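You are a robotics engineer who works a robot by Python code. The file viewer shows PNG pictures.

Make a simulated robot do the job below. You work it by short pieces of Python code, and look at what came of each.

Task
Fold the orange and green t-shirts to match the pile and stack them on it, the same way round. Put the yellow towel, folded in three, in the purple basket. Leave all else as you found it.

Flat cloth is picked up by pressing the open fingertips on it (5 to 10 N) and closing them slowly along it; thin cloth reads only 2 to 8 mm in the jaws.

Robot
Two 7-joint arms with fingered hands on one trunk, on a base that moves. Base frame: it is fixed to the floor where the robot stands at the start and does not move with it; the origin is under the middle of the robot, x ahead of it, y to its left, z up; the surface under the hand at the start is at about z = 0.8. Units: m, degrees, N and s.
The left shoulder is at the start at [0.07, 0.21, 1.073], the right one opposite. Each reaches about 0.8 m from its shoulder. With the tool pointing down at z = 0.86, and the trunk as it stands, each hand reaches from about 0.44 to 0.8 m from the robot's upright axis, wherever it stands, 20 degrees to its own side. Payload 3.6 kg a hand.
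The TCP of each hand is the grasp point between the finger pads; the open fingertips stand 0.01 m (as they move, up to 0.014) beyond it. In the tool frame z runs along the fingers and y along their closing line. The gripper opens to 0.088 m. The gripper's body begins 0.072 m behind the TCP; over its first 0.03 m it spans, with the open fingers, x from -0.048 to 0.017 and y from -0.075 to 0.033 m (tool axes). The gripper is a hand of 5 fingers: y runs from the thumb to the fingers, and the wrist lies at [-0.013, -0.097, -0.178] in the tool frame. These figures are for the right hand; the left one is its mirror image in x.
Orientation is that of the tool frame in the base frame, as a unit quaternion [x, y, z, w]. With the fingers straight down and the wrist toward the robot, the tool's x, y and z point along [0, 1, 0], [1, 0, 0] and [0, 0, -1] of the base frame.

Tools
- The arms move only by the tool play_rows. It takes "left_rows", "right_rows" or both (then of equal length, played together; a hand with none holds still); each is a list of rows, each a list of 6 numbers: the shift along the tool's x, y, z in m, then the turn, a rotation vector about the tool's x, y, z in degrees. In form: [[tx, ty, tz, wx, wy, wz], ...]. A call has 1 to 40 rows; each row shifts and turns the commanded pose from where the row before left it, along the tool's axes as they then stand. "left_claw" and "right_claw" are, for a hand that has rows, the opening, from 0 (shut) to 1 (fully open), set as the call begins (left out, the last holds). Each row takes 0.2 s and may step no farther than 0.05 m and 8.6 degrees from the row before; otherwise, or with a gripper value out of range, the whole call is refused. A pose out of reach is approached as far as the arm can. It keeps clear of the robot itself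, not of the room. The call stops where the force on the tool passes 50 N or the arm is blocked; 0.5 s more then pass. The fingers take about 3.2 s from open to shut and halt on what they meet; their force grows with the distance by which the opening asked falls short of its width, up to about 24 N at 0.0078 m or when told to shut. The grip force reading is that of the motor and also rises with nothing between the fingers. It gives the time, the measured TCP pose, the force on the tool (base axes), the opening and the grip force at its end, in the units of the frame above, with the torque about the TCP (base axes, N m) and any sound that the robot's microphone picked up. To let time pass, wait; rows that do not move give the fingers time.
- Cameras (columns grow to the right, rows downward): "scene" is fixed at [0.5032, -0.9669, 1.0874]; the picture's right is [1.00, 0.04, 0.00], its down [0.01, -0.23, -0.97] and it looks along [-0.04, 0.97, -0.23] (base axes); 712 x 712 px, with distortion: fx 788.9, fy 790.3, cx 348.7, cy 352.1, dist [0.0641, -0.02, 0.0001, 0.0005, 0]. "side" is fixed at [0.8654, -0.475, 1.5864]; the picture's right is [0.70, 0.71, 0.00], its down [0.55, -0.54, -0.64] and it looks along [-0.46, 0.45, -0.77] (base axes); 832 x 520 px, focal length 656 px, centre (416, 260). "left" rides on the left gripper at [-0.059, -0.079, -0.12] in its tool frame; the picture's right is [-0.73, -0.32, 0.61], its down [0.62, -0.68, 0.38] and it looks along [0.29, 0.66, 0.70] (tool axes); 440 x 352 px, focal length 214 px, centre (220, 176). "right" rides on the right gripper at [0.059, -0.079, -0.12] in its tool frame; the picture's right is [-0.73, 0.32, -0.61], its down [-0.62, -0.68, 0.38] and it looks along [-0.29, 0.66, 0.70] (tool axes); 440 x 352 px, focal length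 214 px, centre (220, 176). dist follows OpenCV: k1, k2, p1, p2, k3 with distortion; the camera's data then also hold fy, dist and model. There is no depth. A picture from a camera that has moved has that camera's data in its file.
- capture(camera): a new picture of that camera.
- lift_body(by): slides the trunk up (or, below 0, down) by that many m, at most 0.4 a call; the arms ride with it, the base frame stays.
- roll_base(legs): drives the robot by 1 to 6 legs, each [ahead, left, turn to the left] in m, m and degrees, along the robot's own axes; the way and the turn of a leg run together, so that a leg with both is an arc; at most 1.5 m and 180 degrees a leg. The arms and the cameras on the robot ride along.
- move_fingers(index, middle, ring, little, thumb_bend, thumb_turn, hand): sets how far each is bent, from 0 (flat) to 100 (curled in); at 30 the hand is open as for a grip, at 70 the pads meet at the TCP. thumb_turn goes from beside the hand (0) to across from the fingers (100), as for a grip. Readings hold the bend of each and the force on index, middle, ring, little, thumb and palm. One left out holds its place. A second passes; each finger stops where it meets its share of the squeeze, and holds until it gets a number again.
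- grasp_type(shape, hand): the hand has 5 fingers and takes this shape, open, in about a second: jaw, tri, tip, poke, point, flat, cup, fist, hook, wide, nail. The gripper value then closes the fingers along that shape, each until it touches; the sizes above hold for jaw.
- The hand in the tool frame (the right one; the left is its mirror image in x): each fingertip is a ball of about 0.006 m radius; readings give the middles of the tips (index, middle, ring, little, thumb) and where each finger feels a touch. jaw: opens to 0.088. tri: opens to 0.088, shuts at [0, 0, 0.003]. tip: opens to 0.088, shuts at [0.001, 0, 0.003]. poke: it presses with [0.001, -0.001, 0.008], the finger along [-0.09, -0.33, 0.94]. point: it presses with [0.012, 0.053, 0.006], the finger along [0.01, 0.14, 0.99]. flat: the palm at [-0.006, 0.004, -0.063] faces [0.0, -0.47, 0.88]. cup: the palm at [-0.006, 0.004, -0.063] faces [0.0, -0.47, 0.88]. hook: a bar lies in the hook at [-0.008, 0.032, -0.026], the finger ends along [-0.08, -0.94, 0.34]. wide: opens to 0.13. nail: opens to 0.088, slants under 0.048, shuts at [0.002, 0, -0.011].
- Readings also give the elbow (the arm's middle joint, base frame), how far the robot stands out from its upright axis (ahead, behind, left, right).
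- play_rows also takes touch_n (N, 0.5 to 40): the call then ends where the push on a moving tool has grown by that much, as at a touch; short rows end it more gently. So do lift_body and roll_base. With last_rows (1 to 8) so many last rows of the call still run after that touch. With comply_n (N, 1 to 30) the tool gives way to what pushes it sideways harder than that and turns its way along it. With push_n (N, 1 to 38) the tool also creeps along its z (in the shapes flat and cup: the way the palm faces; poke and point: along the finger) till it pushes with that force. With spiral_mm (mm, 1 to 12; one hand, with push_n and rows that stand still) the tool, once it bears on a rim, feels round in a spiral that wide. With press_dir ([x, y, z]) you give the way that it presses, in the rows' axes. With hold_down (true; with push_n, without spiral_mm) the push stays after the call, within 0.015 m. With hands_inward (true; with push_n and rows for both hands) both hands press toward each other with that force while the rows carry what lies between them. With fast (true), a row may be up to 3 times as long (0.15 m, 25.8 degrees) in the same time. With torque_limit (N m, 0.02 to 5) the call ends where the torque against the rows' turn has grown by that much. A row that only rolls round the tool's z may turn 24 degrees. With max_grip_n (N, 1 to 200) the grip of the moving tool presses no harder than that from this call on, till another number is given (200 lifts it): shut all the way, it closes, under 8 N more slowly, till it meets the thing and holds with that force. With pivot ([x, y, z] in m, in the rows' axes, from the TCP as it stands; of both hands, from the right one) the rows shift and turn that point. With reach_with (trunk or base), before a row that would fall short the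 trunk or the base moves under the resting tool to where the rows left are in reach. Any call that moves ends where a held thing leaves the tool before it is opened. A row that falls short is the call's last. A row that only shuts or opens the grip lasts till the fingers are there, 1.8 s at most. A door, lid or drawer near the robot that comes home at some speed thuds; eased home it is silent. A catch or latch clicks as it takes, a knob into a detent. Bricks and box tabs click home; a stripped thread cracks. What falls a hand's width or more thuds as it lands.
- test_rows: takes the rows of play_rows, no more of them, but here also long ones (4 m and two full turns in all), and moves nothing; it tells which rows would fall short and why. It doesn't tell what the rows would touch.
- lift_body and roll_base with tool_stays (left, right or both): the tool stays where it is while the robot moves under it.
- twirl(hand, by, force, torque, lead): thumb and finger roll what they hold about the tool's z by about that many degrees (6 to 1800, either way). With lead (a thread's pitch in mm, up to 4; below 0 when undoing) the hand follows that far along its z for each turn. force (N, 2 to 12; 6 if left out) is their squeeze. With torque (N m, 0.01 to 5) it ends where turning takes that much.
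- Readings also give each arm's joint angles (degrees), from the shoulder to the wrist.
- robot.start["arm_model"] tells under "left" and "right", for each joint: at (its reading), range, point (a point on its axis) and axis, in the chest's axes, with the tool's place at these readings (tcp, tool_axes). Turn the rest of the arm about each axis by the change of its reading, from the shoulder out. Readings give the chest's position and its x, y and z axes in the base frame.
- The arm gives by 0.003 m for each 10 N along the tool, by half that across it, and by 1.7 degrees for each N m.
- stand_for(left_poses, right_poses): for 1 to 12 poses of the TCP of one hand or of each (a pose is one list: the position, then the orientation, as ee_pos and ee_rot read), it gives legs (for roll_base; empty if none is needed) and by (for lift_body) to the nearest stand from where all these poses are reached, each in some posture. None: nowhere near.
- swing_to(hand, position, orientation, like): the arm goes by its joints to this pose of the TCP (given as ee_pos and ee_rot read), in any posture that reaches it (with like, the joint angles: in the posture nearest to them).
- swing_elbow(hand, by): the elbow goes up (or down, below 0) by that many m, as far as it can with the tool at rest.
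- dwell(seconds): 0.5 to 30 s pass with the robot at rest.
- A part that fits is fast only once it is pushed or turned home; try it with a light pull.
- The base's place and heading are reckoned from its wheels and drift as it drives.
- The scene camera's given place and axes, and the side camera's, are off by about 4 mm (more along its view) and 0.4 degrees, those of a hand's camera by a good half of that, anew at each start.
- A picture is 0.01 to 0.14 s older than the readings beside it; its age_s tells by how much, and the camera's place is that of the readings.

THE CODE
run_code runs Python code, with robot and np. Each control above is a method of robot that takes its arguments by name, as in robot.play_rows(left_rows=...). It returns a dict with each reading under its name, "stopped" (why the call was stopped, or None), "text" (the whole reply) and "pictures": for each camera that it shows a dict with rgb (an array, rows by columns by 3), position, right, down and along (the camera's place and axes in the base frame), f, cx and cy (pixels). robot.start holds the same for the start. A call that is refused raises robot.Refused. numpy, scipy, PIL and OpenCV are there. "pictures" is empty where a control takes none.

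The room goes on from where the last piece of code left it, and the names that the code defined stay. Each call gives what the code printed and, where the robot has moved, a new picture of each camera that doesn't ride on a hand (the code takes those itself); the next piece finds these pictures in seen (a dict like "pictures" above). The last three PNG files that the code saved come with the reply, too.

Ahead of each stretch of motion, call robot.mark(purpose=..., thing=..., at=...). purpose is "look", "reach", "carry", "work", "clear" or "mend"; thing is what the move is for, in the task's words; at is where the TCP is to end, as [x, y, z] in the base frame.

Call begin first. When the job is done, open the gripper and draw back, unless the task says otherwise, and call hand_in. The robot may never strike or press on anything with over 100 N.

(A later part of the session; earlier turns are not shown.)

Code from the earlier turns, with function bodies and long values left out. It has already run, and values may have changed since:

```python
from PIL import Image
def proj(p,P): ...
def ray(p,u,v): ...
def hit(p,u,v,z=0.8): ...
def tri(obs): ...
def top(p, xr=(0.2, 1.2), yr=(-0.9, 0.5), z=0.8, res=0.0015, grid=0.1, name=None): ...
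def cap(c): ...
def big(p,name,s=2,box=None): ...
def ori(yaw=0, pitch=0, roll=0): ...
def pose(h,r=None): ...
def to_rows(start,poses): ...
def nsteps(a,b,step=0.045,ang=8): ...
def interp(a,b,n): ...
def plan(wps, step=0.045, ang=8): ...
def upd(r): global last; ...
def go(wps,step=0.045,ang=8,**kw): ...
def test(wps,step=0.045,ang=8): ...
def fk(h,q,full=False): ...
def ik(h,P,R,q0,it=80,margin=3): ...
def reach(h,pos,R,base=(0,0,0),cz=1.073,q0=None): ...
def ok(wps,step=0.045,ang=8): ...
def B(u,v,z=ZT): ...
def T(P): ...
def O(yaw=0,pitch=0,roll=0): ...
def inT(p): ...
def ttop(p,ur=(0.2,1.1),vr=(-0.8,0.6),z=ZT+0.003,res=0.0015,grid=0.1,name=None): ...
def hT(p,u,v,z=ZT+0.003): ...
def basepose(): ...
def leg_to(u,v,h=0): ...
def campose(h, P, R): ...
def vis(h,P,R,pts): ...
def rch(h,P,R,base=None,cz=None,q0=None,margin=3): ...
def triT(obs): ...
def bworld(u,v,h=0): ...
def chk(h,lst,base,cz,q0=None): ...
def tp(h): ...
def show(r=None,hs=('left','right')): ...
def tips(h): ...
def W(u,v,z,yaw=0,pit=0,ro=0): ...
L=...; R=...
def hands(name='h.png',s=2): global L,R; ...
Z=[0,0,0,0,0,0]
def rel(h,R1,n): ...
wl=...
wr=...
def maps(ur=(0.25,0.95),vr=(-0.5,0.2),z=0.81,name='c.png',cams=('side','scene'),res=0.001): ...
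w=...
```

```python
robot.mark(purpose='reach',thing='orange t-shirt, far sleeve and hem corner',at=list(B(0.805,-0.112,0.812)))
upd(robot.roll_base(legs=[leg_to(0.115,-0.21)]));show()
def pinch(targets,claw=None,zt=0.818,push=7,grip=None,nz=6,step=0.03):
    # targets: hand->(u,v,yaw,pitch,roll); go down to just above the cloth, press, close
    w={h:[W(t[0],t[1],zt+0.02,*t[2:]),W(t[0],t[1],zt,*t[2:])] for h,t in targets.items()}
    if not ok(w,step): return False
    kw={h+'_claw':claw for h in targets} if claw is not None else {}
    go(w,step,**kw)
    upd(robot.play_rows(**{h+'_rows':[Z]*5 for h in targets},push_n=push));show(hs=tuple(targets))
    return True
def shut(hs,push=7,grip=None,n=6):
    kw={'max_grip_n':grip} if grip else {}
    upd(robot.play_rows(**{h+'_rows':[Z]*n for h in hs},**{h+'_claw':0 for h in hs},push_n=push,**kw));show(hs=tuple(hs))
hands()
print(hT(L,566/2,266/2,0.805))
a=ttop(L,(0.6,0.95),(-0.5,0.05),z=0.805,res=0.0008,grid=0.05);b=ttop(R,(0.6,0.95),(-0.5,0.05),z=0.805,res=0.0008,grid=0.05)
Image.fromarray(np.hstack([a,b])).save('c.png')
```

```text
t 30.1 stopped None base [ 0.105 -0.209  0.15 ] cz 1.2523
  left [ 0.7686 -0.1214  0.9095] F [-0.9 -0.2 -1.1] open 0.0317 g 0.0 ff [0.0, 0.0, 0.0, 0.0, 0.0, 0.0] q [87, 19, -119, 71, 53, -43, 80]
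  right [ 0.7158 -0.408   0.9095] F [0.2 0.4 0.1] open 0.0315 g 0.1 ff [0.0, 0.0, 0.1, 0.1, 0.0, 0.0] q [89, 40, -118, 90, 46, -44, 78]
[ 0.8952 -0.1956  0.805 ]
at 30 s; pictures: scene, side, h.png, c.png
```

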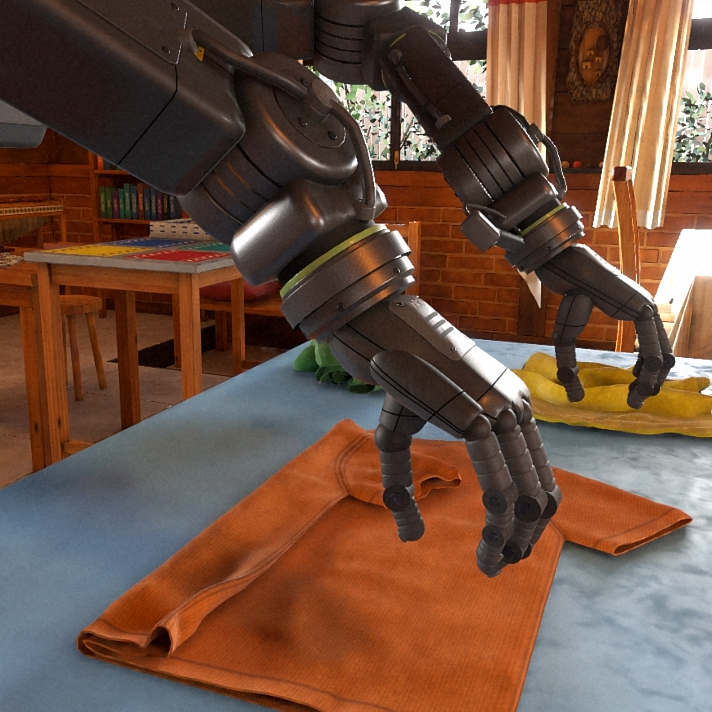

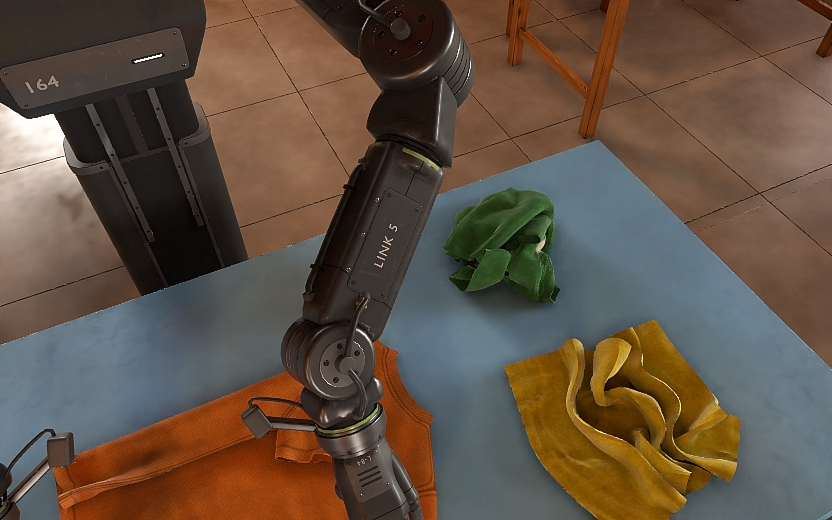

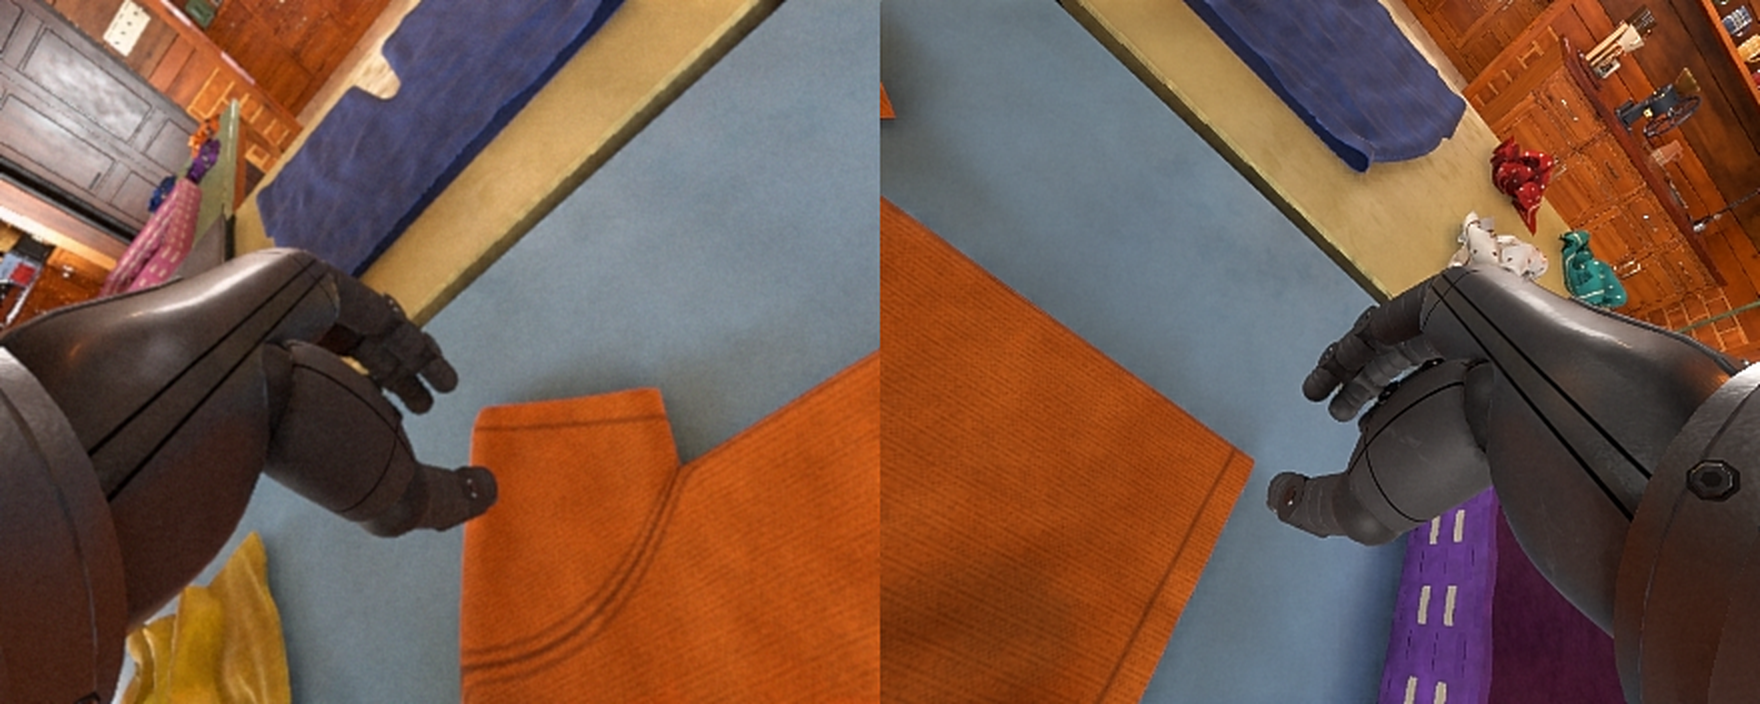

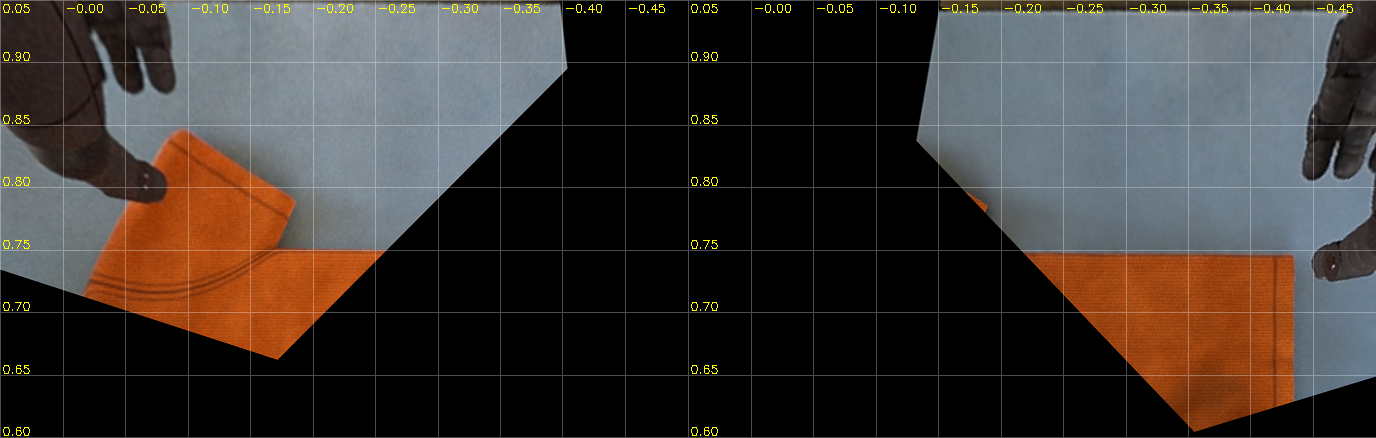

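```python
if pinch({'left':(0.807,-0.107,0,2),'right':(0.720,-0.408,0,2)},zt=0.815):
    print(tips('left'));print(tips('right'))
    shut(['left','right'],grip=12)
    hands();maps()
```

```text
t 32.3 stopped None base [ 0.105 -0.209  0.15 ] cz 1.2519
  left [ 0.8065 -0.1063  0.8157] F [-1.2  0.5 -0.4] open 0.0317 g 0.2 ff [0.0, 0.0, 0.1, 0.1, 0.0, 0.0] q [70, 5, -116, 32, 64, -29, 58]
  right [ 0.7191 -0.4081  0.8162] F [ 0.5 -0.2  0.4] open 0.0315 g 0.0 ff [0.0, 0.0, 0.0, 0.1, 0.1, 0.0] q [75, 34, -117, 76, 32, -36, 87]
t 33.6 stopped None base [ 0.105 -0.209  0.15 ] cz 1.2522
  left [ 0.8058 -0.1066  0.8116] F [-0.8 -1.2  7.2] open 0.0319 g 0.2 ff [0.0, 0.0, 0.0, 0.0, 0.0, 0.0] q [69, 4, -115, 28, 67, -28, 53]
  right [ 0.7186 -0.4075  0.8124] F [-0.2 -0.8  9. ] open 0.0304 g 0.1 ff [0.1, 0.0, 0.0, 0.0, 0.0, 0.0] q [74, 33, -117, 75, 33, -35, 86]
[[ 0.8277 -0.112   0.81  ]
 [ 0.8282 -0.0982  0.8081]
 [ 0.8275 -0.0834  0.8126]
 [ 0.8288 -0.0705  0.8238]
 [ 0.7849 -0.1074  0.8094]]
[[ 0.74   -0.4027  0.8092]
 [ 0.741  -0.4163  0.8106]
 [ 0.7403 -0.4302  0.8132]
 [ 0.7412 -0.4433  0.8228]
 [ 0.6962 -0.4092  0.8095]]
t 36.7 stopped None base [ 0.105 -0.209  0.15 ] cz 1.252
  left [ 0.8059 -0.106   0.812 ] F [-1.6 -0.3  6.5] open 0.0 g 12.2 ff [0.0, 0.1, 0.1, 0.0, 0.0, 0.0] q [69, 4, -115, 28, 67, -28, 53]
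  right [ 0.7192 -0.4069  0.8124] F [-0.8  0.5  7.4] open 0.0 g 12.0 ff [0.1, 0.0, 0.0, 0.0, 0.1, 0.0] q [74, 33, -117, 75, 32, -35, 86]
at 37 s; pictures: scene, side, h.png, c.png
```

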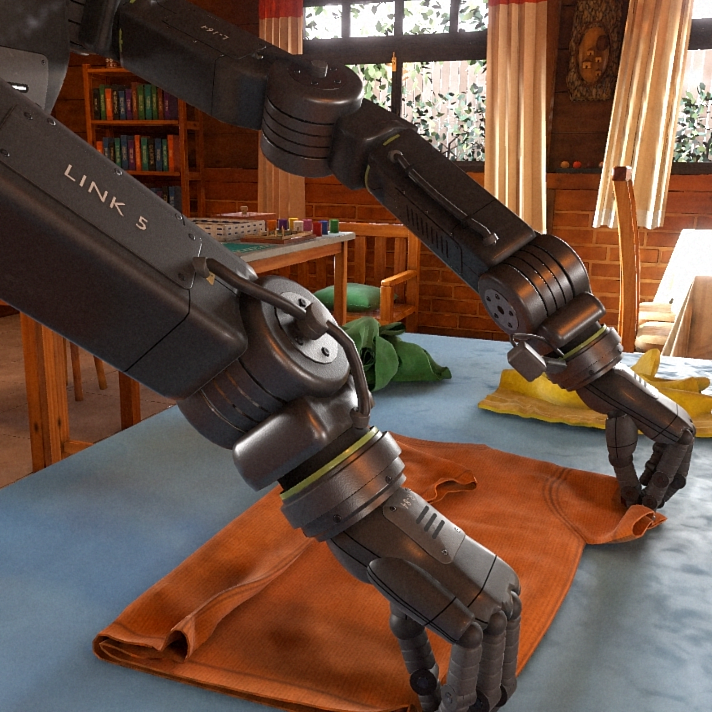

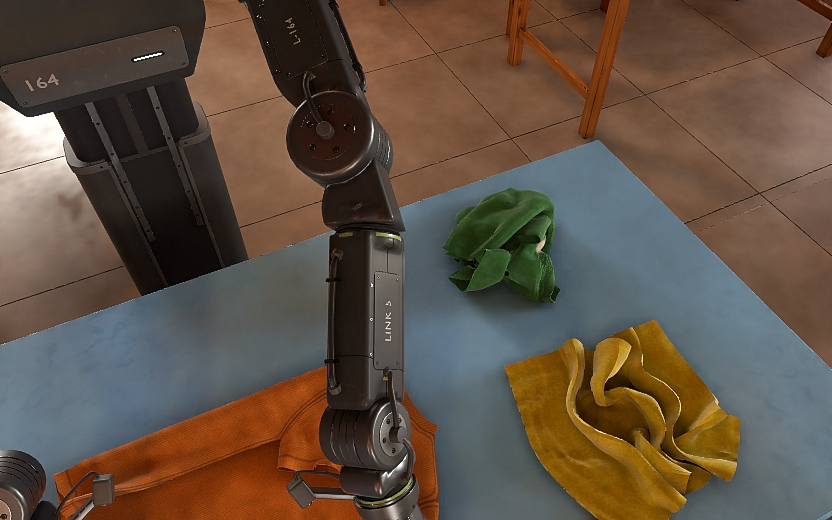

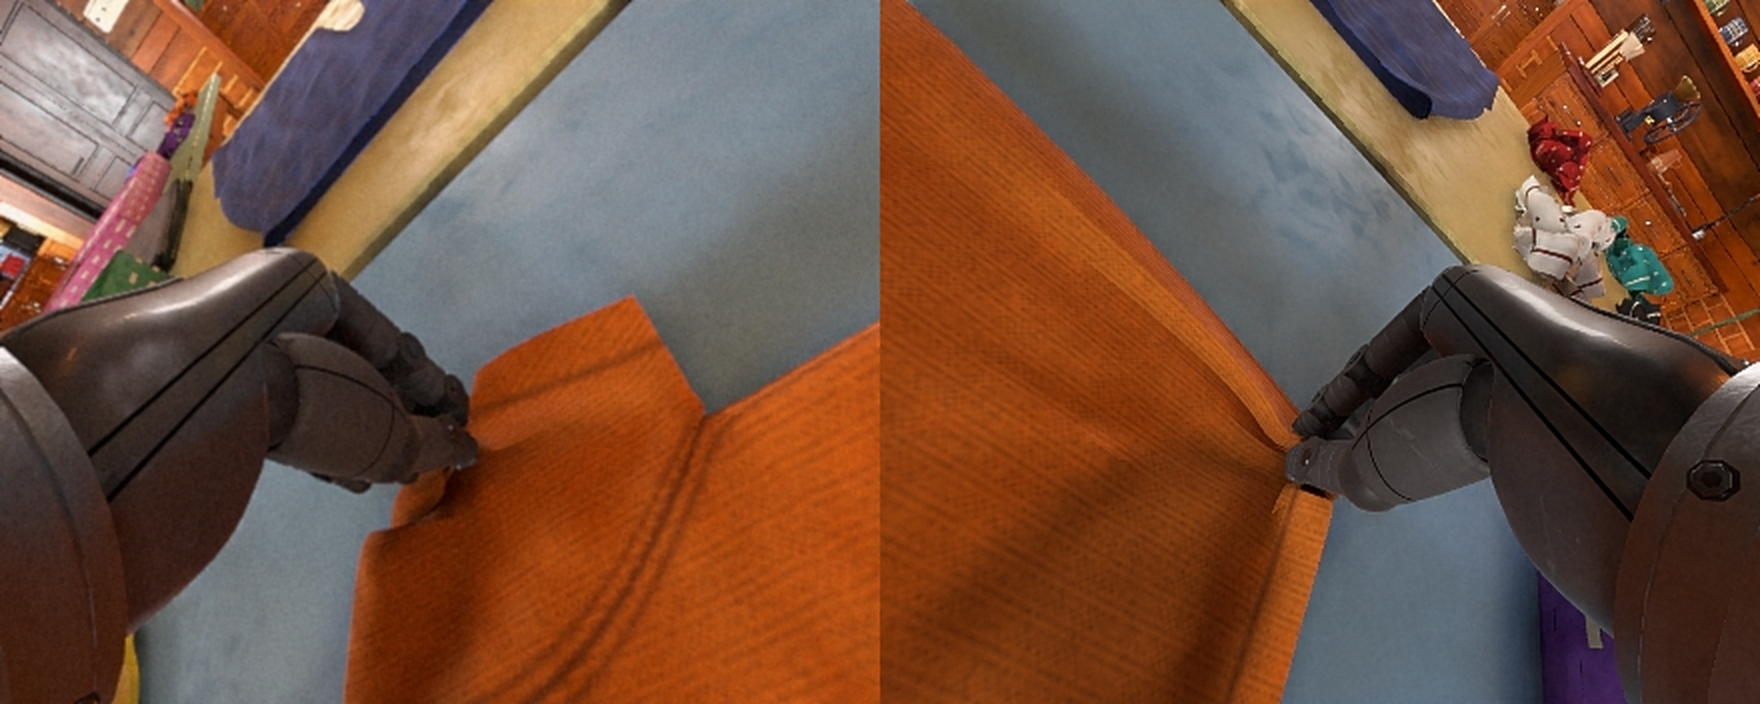

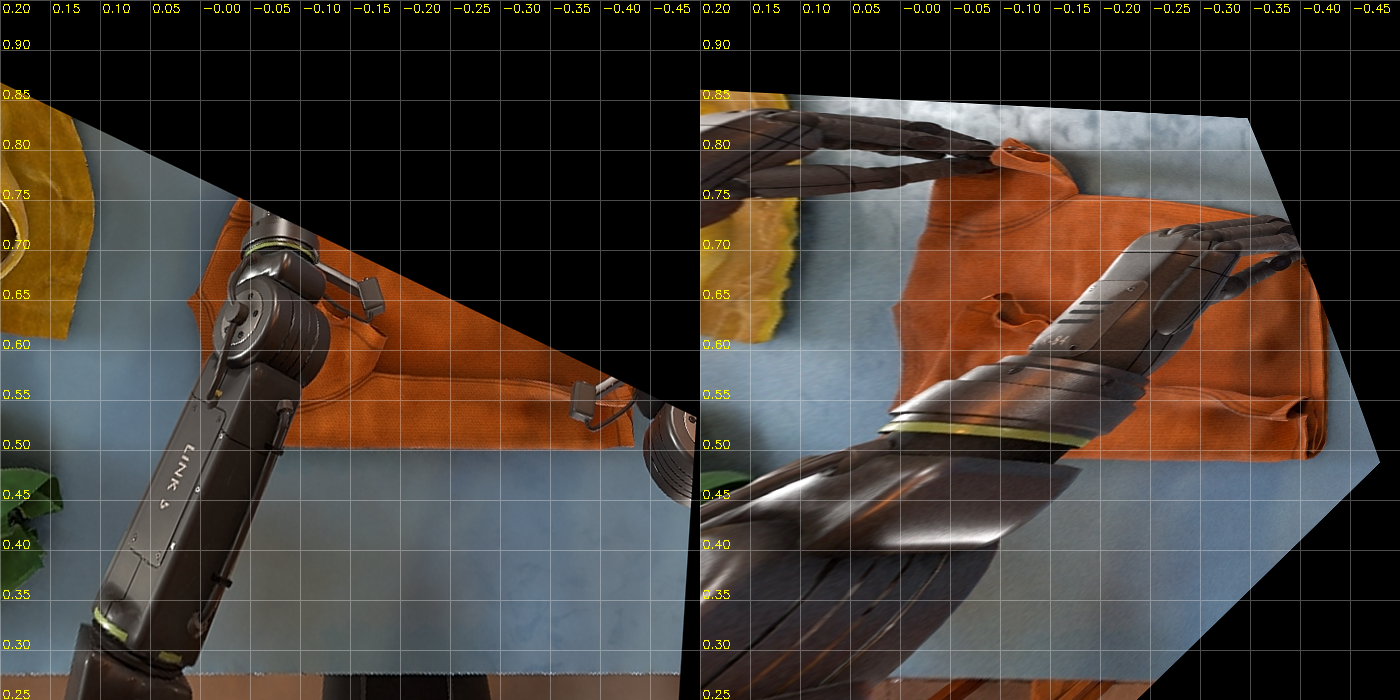

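```python
wl=[W(0.795,-0.106,0.855,0,4),W(0.75,-0.106,0.908,0,8),W(0.675,-0.106,0.932,0,14),W(0.60,-0.106,0.908,0,20),W(0.553,-0.106,0.862,0,25),W(0.538,-0.106,0.832,0,28)]
wr=[W(0.714,-0.407,0.83,0,4),W(0.694,-0.407,0.853,0,8),W(0.668,-0.407,0.865,0,14),W(0.640,-0.407,0.858,0,22),W(0.624,-0.407,0.842,0,28),W(0.619,-0.407,0.826,0,32)]
if ok({'left':wl,'right':wr},step=0.024,ang=5):
    robot.mark(purpose='work',thing='orange t-shirt, fold the far side in',at=list(wl[-1][0]))
    go({'left':wl,'right':wr},step=0.024,ang=5)
    hands();maps()
```

```text
t 41.9 stopped None base [ 0.105 -0.209  0.15 ] cz 1.2527
  left [ 0.5385 -0.107   0.8289] F [ 0.6 -2.2 -1.7] open 0.0 g 12.5 ff [0.0, 0.0, 0.0, 0.0, 0.0, 0.0] q [36, 40, -96, 114, -33, -78, 103]
  right [ 0.6191 -0.4077  0.8231] F [-0.5 -2.   2.2] open 0.0 g 11.8 ff [0.0, 0.0, 0.1, 0.0, 0.0, 0.1] q [56, 47, -112, 102, -32, -65, 122]
at 43 s; pictures: scene, side, h.png, c.png
```

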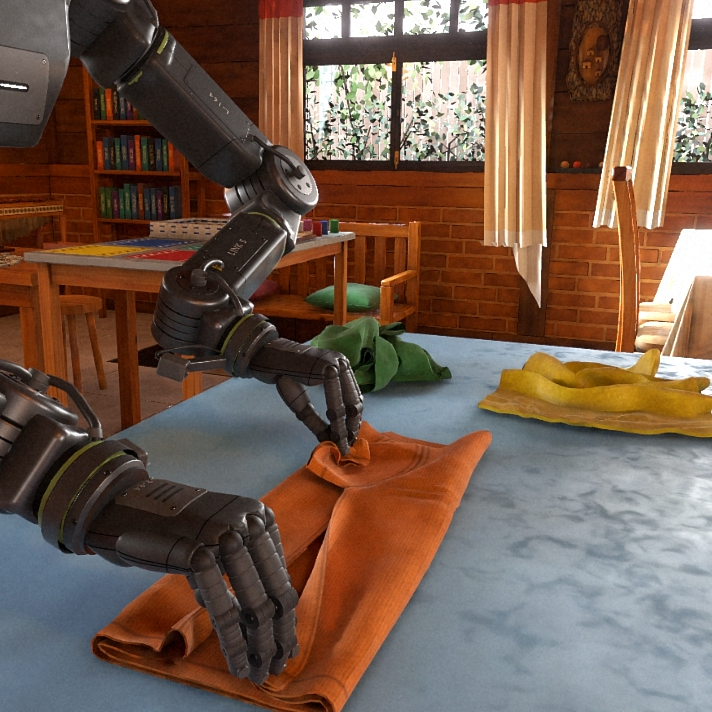

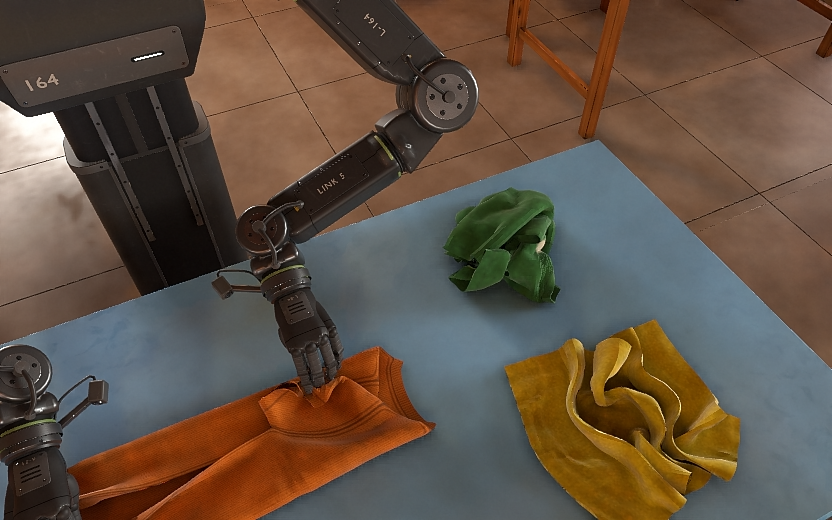

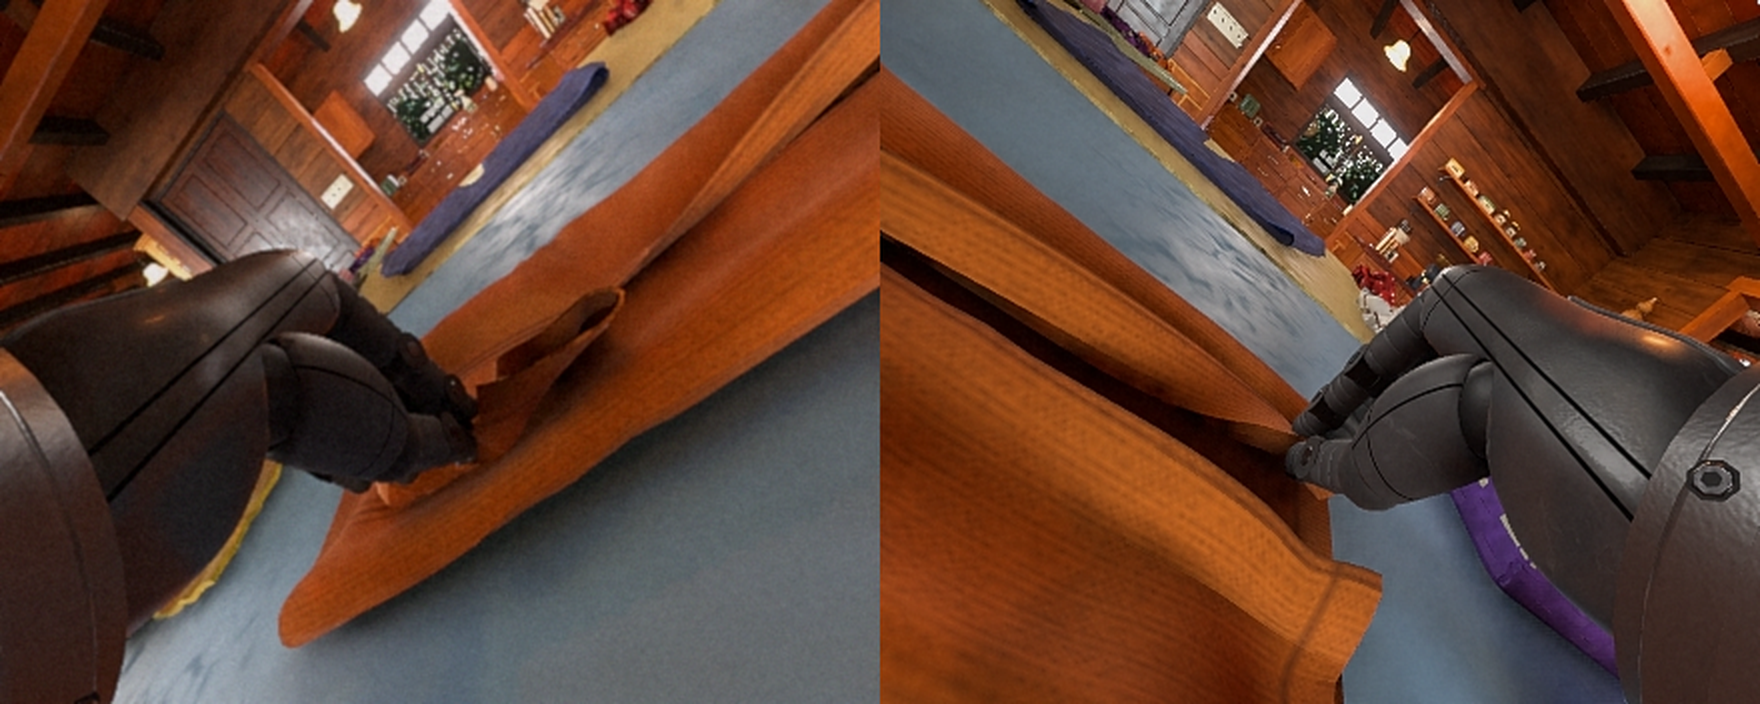

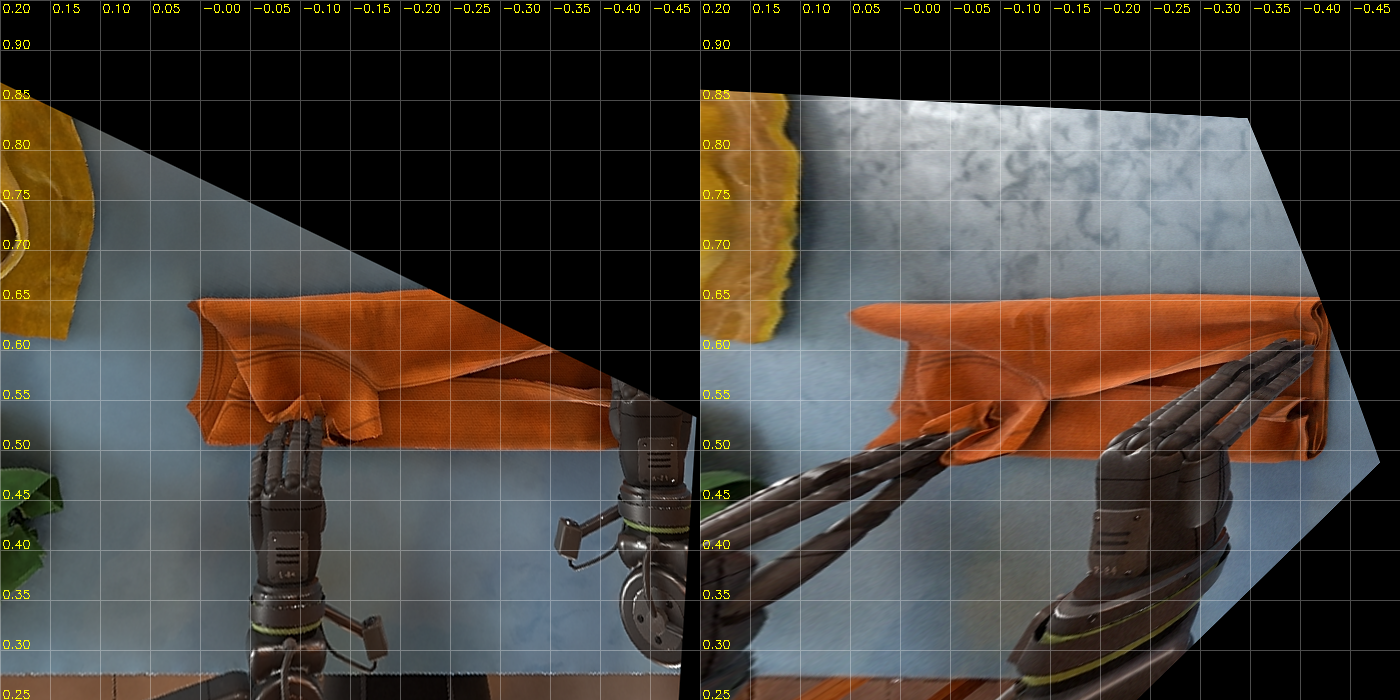

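```python
wl=[W(0.575,-0.108,0.865,0,24),W(0.625,-0.108,0.895,0,20),W(0.612,-0.108,0.865,0,24),W(0.586,-0.108,0.833,0,28)]
wr=[W(0.634,-0.407,0.84,0,28),W(0.655,-0.407,0.852,0,24),W(0.649,-0.407,0.84,0,28),W(0.64,-0.407,0.826,0,32)]
if ok({'left':wl,'right':wr},step=0.02,ang=5):
    robot.mark(purpose='work',thing='orange t-shirt, fold the far side in',at=list(wl[-1][0]))
    go({'left':wl,'right':wr},step=0.02,ang=5)
    maps()
```

```text
t 45.3 stopped None base [ 0.105 -0.209  0.15 ] cz 1.2521
  left [ 0.586  -0.1083  0.833 ] F [ 1.6 -1.6 -1.9] open 0.0 g 12.0 ff [0.1, 0.0, 0.0, 0.0, 0.0, 0.1] q [33, 38, -84, 108, -31, -70, 96]
  right [ 0.64   -0.4069  0.8259] F [-0.5 -2.   1.4] open 0.0 g 12.6 ff [0.0, 0.1, 0.0, 0.1, 0.1, 0.1] q [57, 46, -111, 99, -31, -63, 122]
at 45 s; pictures: scene, side, c.png
```

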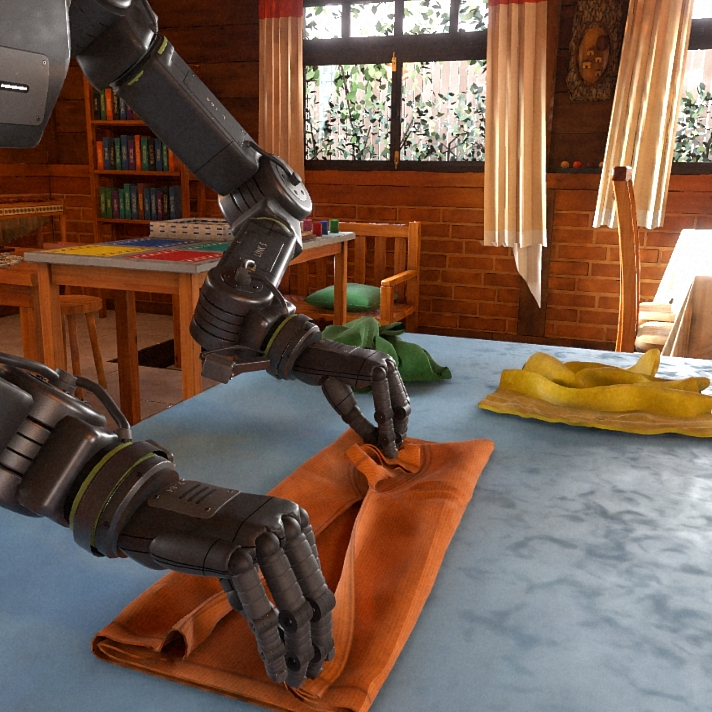

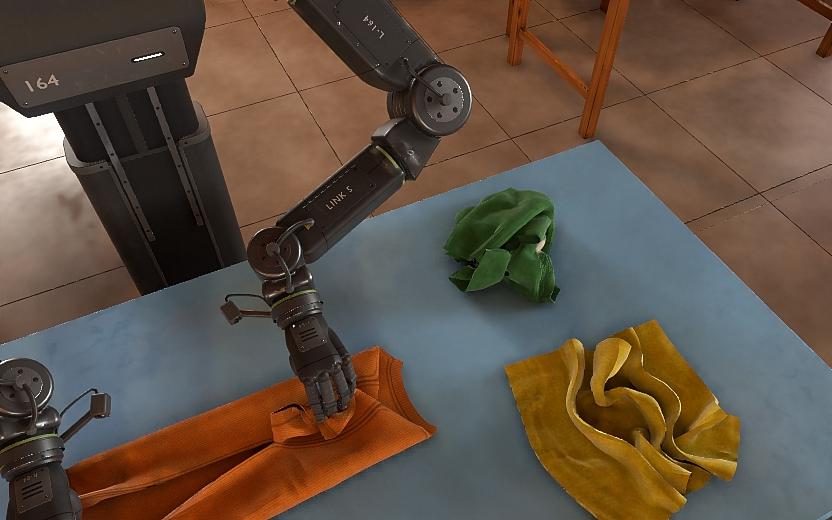

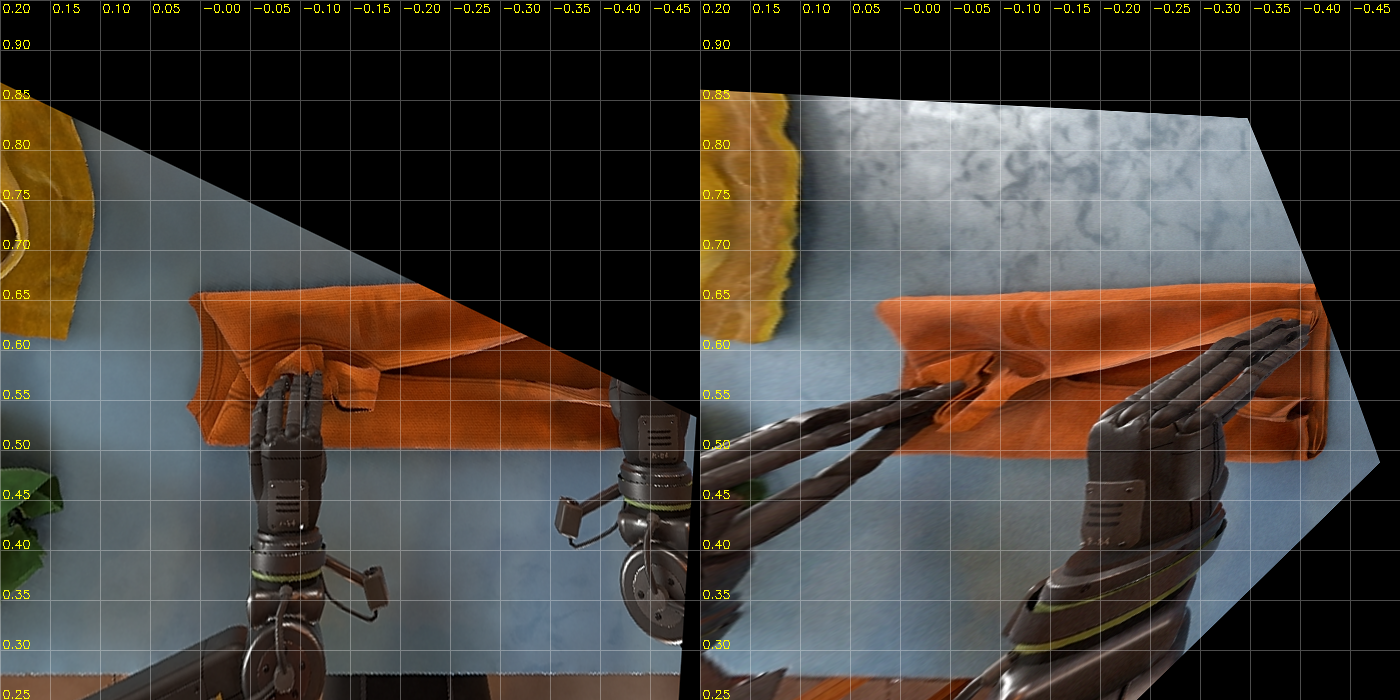

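```python
wl=[W(0.63,-0.108,0.885,0,22),W(0.70,-0.106,0.905,0,14),W(0.765,-0.104,0.872,0,8)]
wr=[W(0.648,-0.407,0.835,0,30),W(0.66,-0.407,0.845,0,26),W(0.675,-0.407,0.845,0,22)]
if ok({'left':wl,'right':wr},step=0.025,ang=5):
    robot.mark(purpose='mend',thing='orange t-shirt, far fold too narrow',at=list(wl[-1][0]))
    go({'left':wl,'right':wr},step=0.025,ang=5)
    maps();hands()
```

```text
t 47.9 stopped None base [ 0.105 -0.209  0.15 ] cz 1.2522
  left [ 0.7653 -0.1034  0.8718] F [-0.4 -0.4 -0.8] open 0.0 g 12.2 ff [0.1, 0.0, 0.1, 0.1, 0.1, 0.0] q [57, 24, -76, 71, 22, -53, 63]
  right [ 0.6745 -0.4063  0.8449] F [-0.6 -0.8  0.3] open 0.0 g 12.0 ff [0.0, 0.0, 0.0, 0.0, 0.0, 0.0] q [65, 45, -110, 98, -10, -53, 110]
at 48 s; pictures: scene, side, c.png, h.png
```

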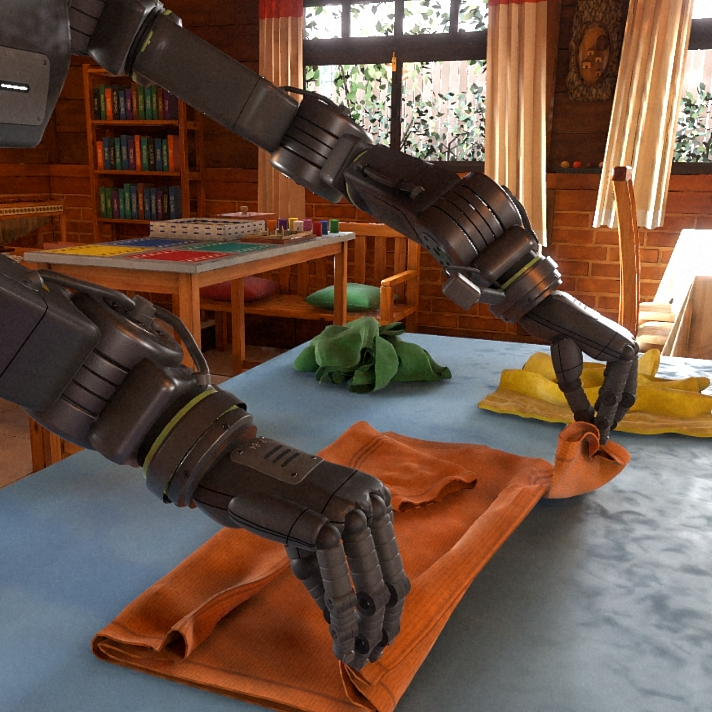

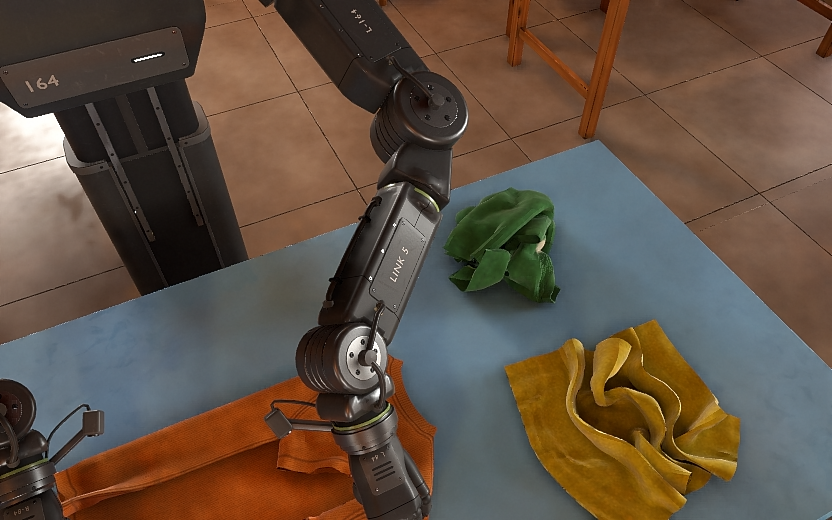

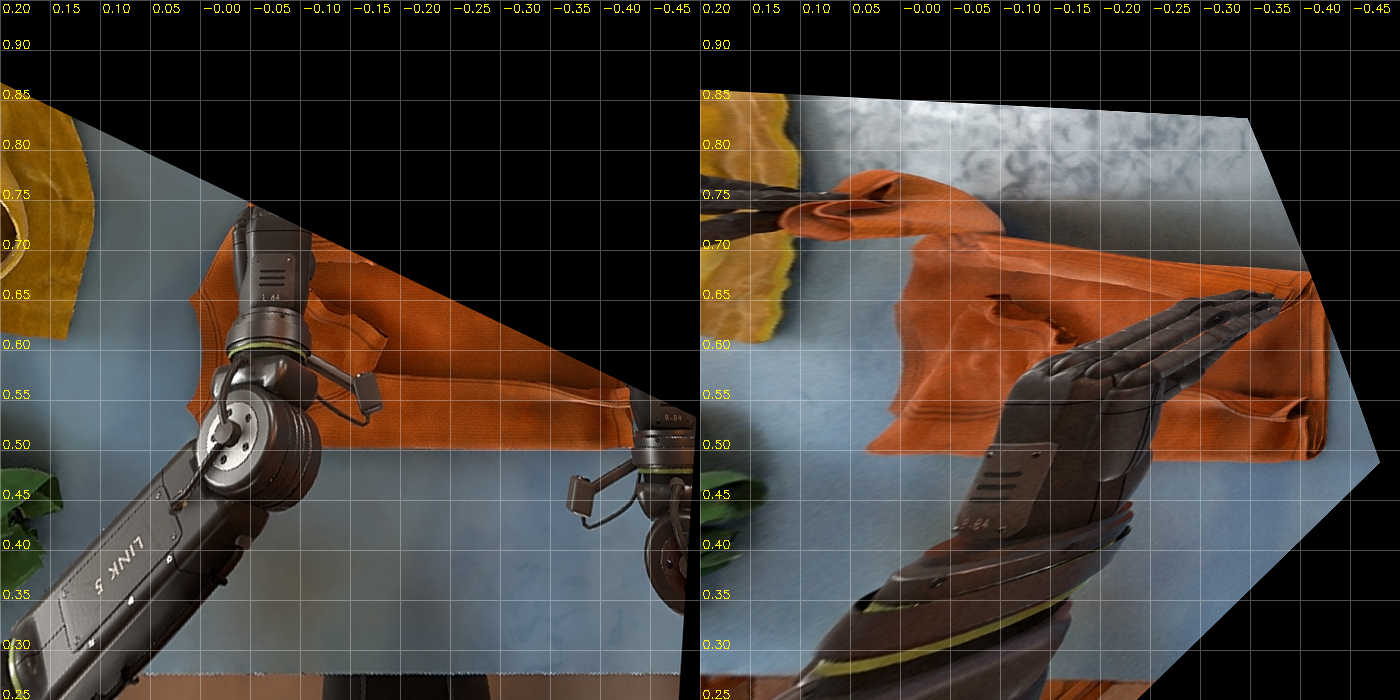

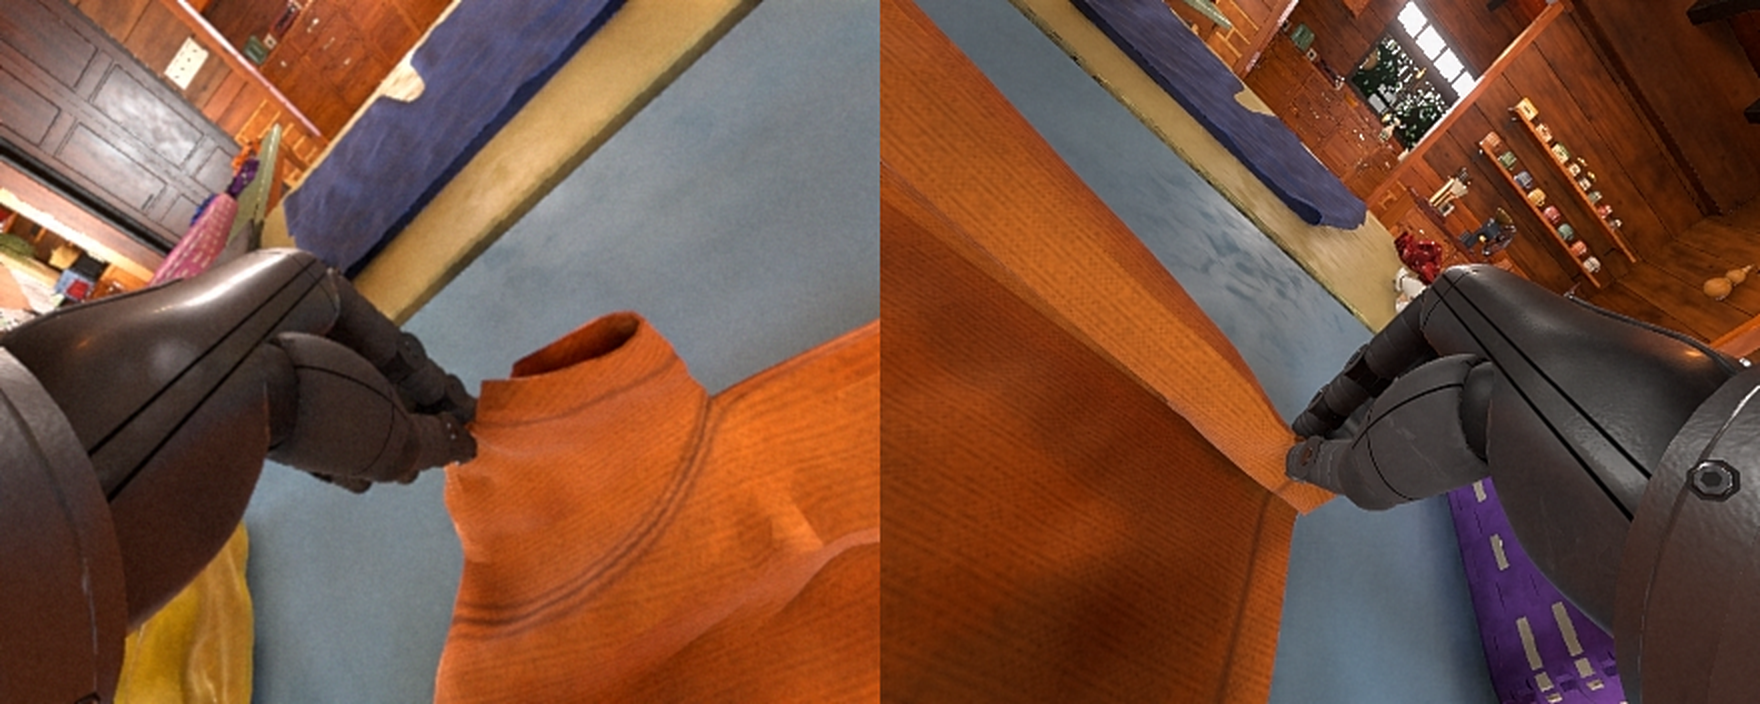

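```python
wl=[W(0.725,-0.104,0.892,0,12),W(0.68,-0.103,0.895,0,16),W(0.63,-0.102,0.872,0,22),W(0.592,-0.102,0.838,0,27)]
wr=[W(0.668,-0.408,0.847,0,24),W(0.658,-0.409,0.846,0,26),W(0.646,-0.409,0.838,0,29),W(0.636,-0.409,0.827,0,32)]
if ok({'left':wl,'right':wr},step=0.022,ang=5):
    robot.mark(purpose='work',thing='orange t-shirt, fold the far side in',at=list(wl[-1][0]))
    go({'left':wl,'right':wr},step=0.022,ang=5)
    maps()
```

```text
t 50.9 stopped None base [ 0.105 -0.209  0.15 ] cz 1.2517
  left [ 0.5918 -0.102   0.8381] F [ 0.7 -2.  -1.7] open 0.0 g 12.1 ff [0.0, 0.0, 0.1, 0.0, 0.0, 0.0] q [34, 39, -84, 109, -27, -69, 95]
  right [ 0.6366 -0.4091  0.8275] F [-0.8 -2.3  1.6] open 0.0 g 12.6 ff [0.0, 0.0, 0.0, 0.0, 0.0, 0.0] q [56, 46, -110, 100, -31, -63, 121]
at 51 s; pictures: scene, side, c.png
```

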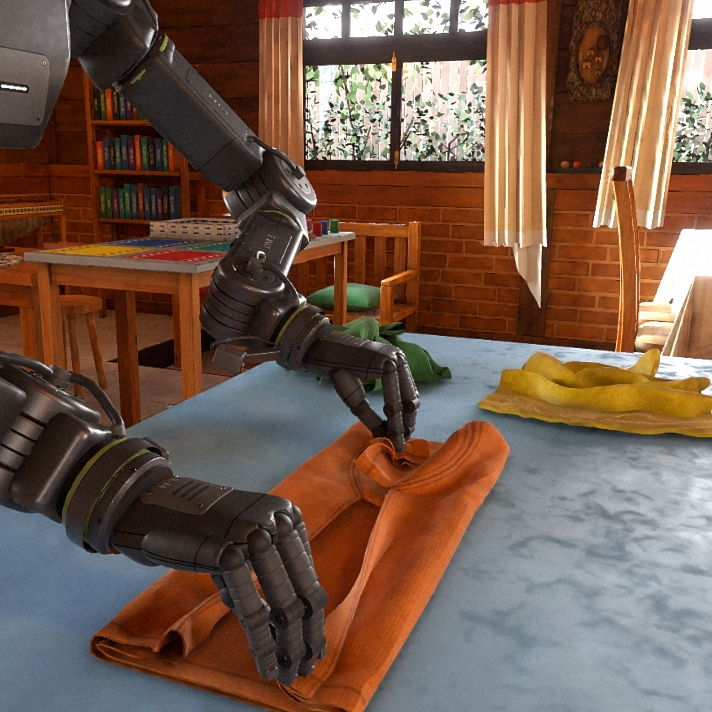

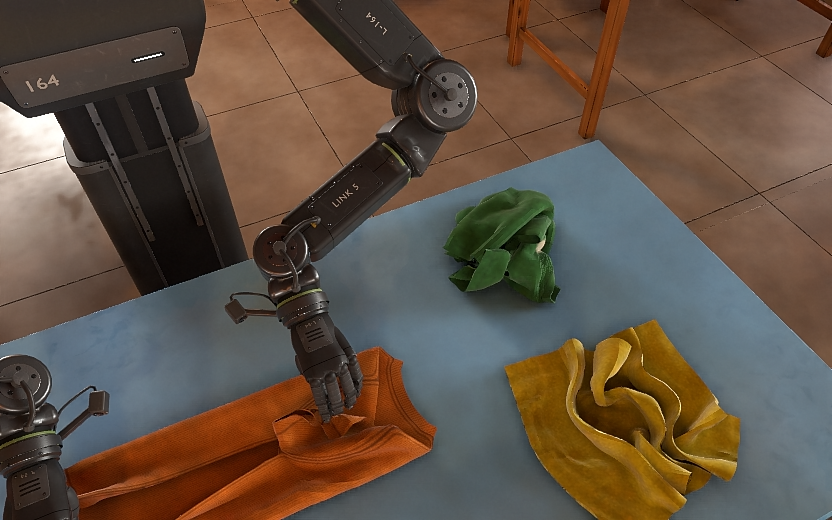

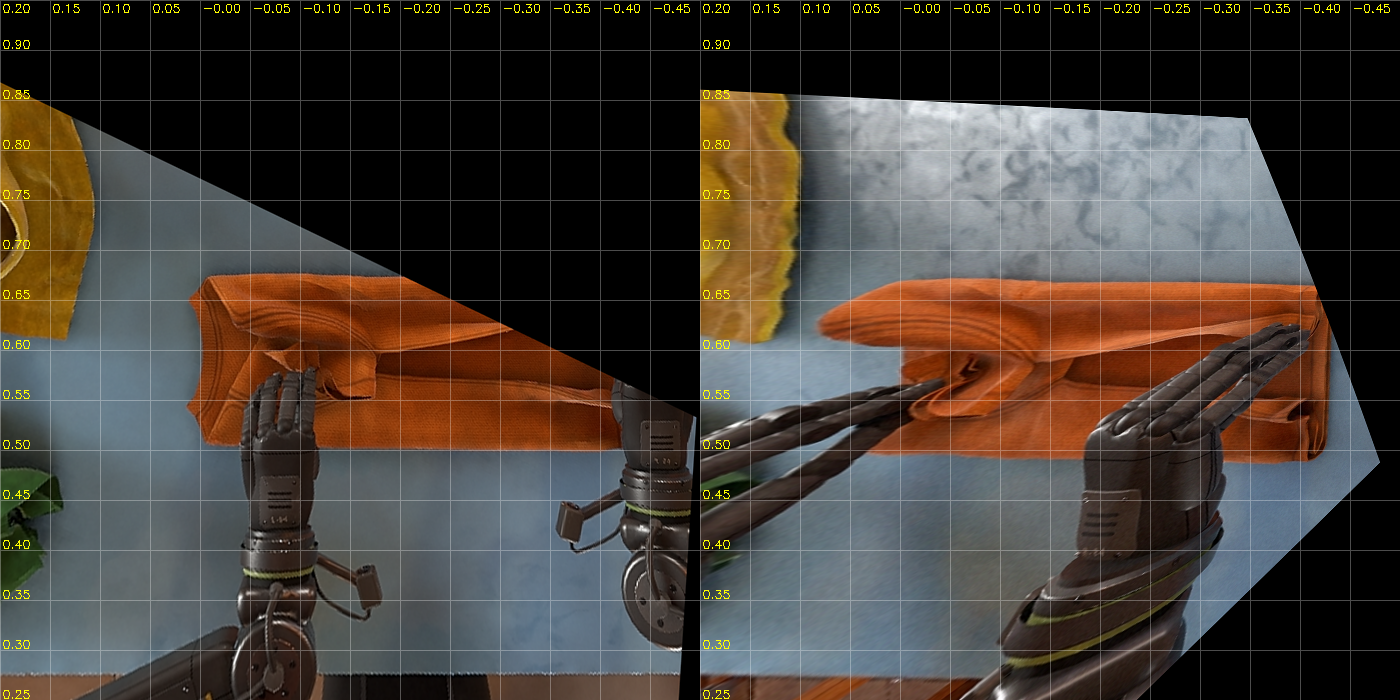

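```python
go({'left':[W(0.572,-0.104,0.833,0,28)],'right':[W(0.635,-0.409,0.826,0,32)]},step=0.008)
robot.mark(purpose='clear',thing='orange t-shirt',at=list(B(0.53,-0.11,0.91)))
go({'left':[W(0.558,-0.104,0.84,0,26)],'right':[W(0.621,-0.409,0.835,0,29)]},step=0.0035,left_claw=0.35,right_claw=0.35)
w={'left':[W(0.535,-0.104,0.868,-3,16),W(0.54,-0.14,0.93,-25,2)],'right':[W(0.595,-0.409,0.86,3,18),W(0.55,-0.42,0.93,25,2)]}
if ok(w,0.03): go(w,0.03)
hands();maps()
```

```text
t 52.3 stopped None base [ 0.105 -0.209  0.15 ] cz 1.2517
  left [ 0.5722 -0.1036  0.8327] F [ 0.8 -2.1 -1.9] open 0.0 g 12.2 ff [0.0, 0.1, 0.0, 0.0, 0.0, 0.0] q [32, 40, -84, 110, -32, -71, 97]
  right [ 0.6345 -0.4097  0.8259] F [-0.4 -1.5  0.9] open 0.0 g 12.1 ff [0.0, 0.1, 0.0, 0.1, 0.1, 0.0] q [56, 47, -110, 100, -31, -63, 121]
t 53.8 stopped None base [ 0.105 -0.209  0.15 ] cz 1.2514
  left [ 0.5577 -0.1043  0.8403] F [ 1.  -0.6 -2.2] open 0.0282 g 0.1 ff [0.0, 0.0, 0.0, 0.1, 0.0, 0.1] q [31, 41, -84, 114, -30, -73, 95]
  right [ 0.6214 -0.4088  0.8344] F [-0.8 -2.3  1. ] open 0.0308 g 0.0 ff [0.1, 0.1, 0.0, 0.0, 0.0, 0.1] q [58, 49, -112, 105, -27, -64, 118]
t 55.7 stopped None base [ 0.105 -0.209  0.15 ] cz 1.2532
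  left [ 0.5407 -0.1401  0.9299] F [-0.8 -0.2 -0.9] open 0.0282 g 0.0 ff [0.1, 0.1, 0.0, 0.1, 0.0, 0.0] q [51, 45, -79, 126, 26, -70, 59]
  right [ 0.5501 -0.42    0.9308] F [ 1.  -0.3 -0.2] open 0.0308 g 0.0 ff [0.1, 0.1, 0.1, 0.0, 0.0, 0.1] q [92, 66, -124, 126, 32, -39, 65]
at 56 s; pictures: scene, side, h.png, c.png
```

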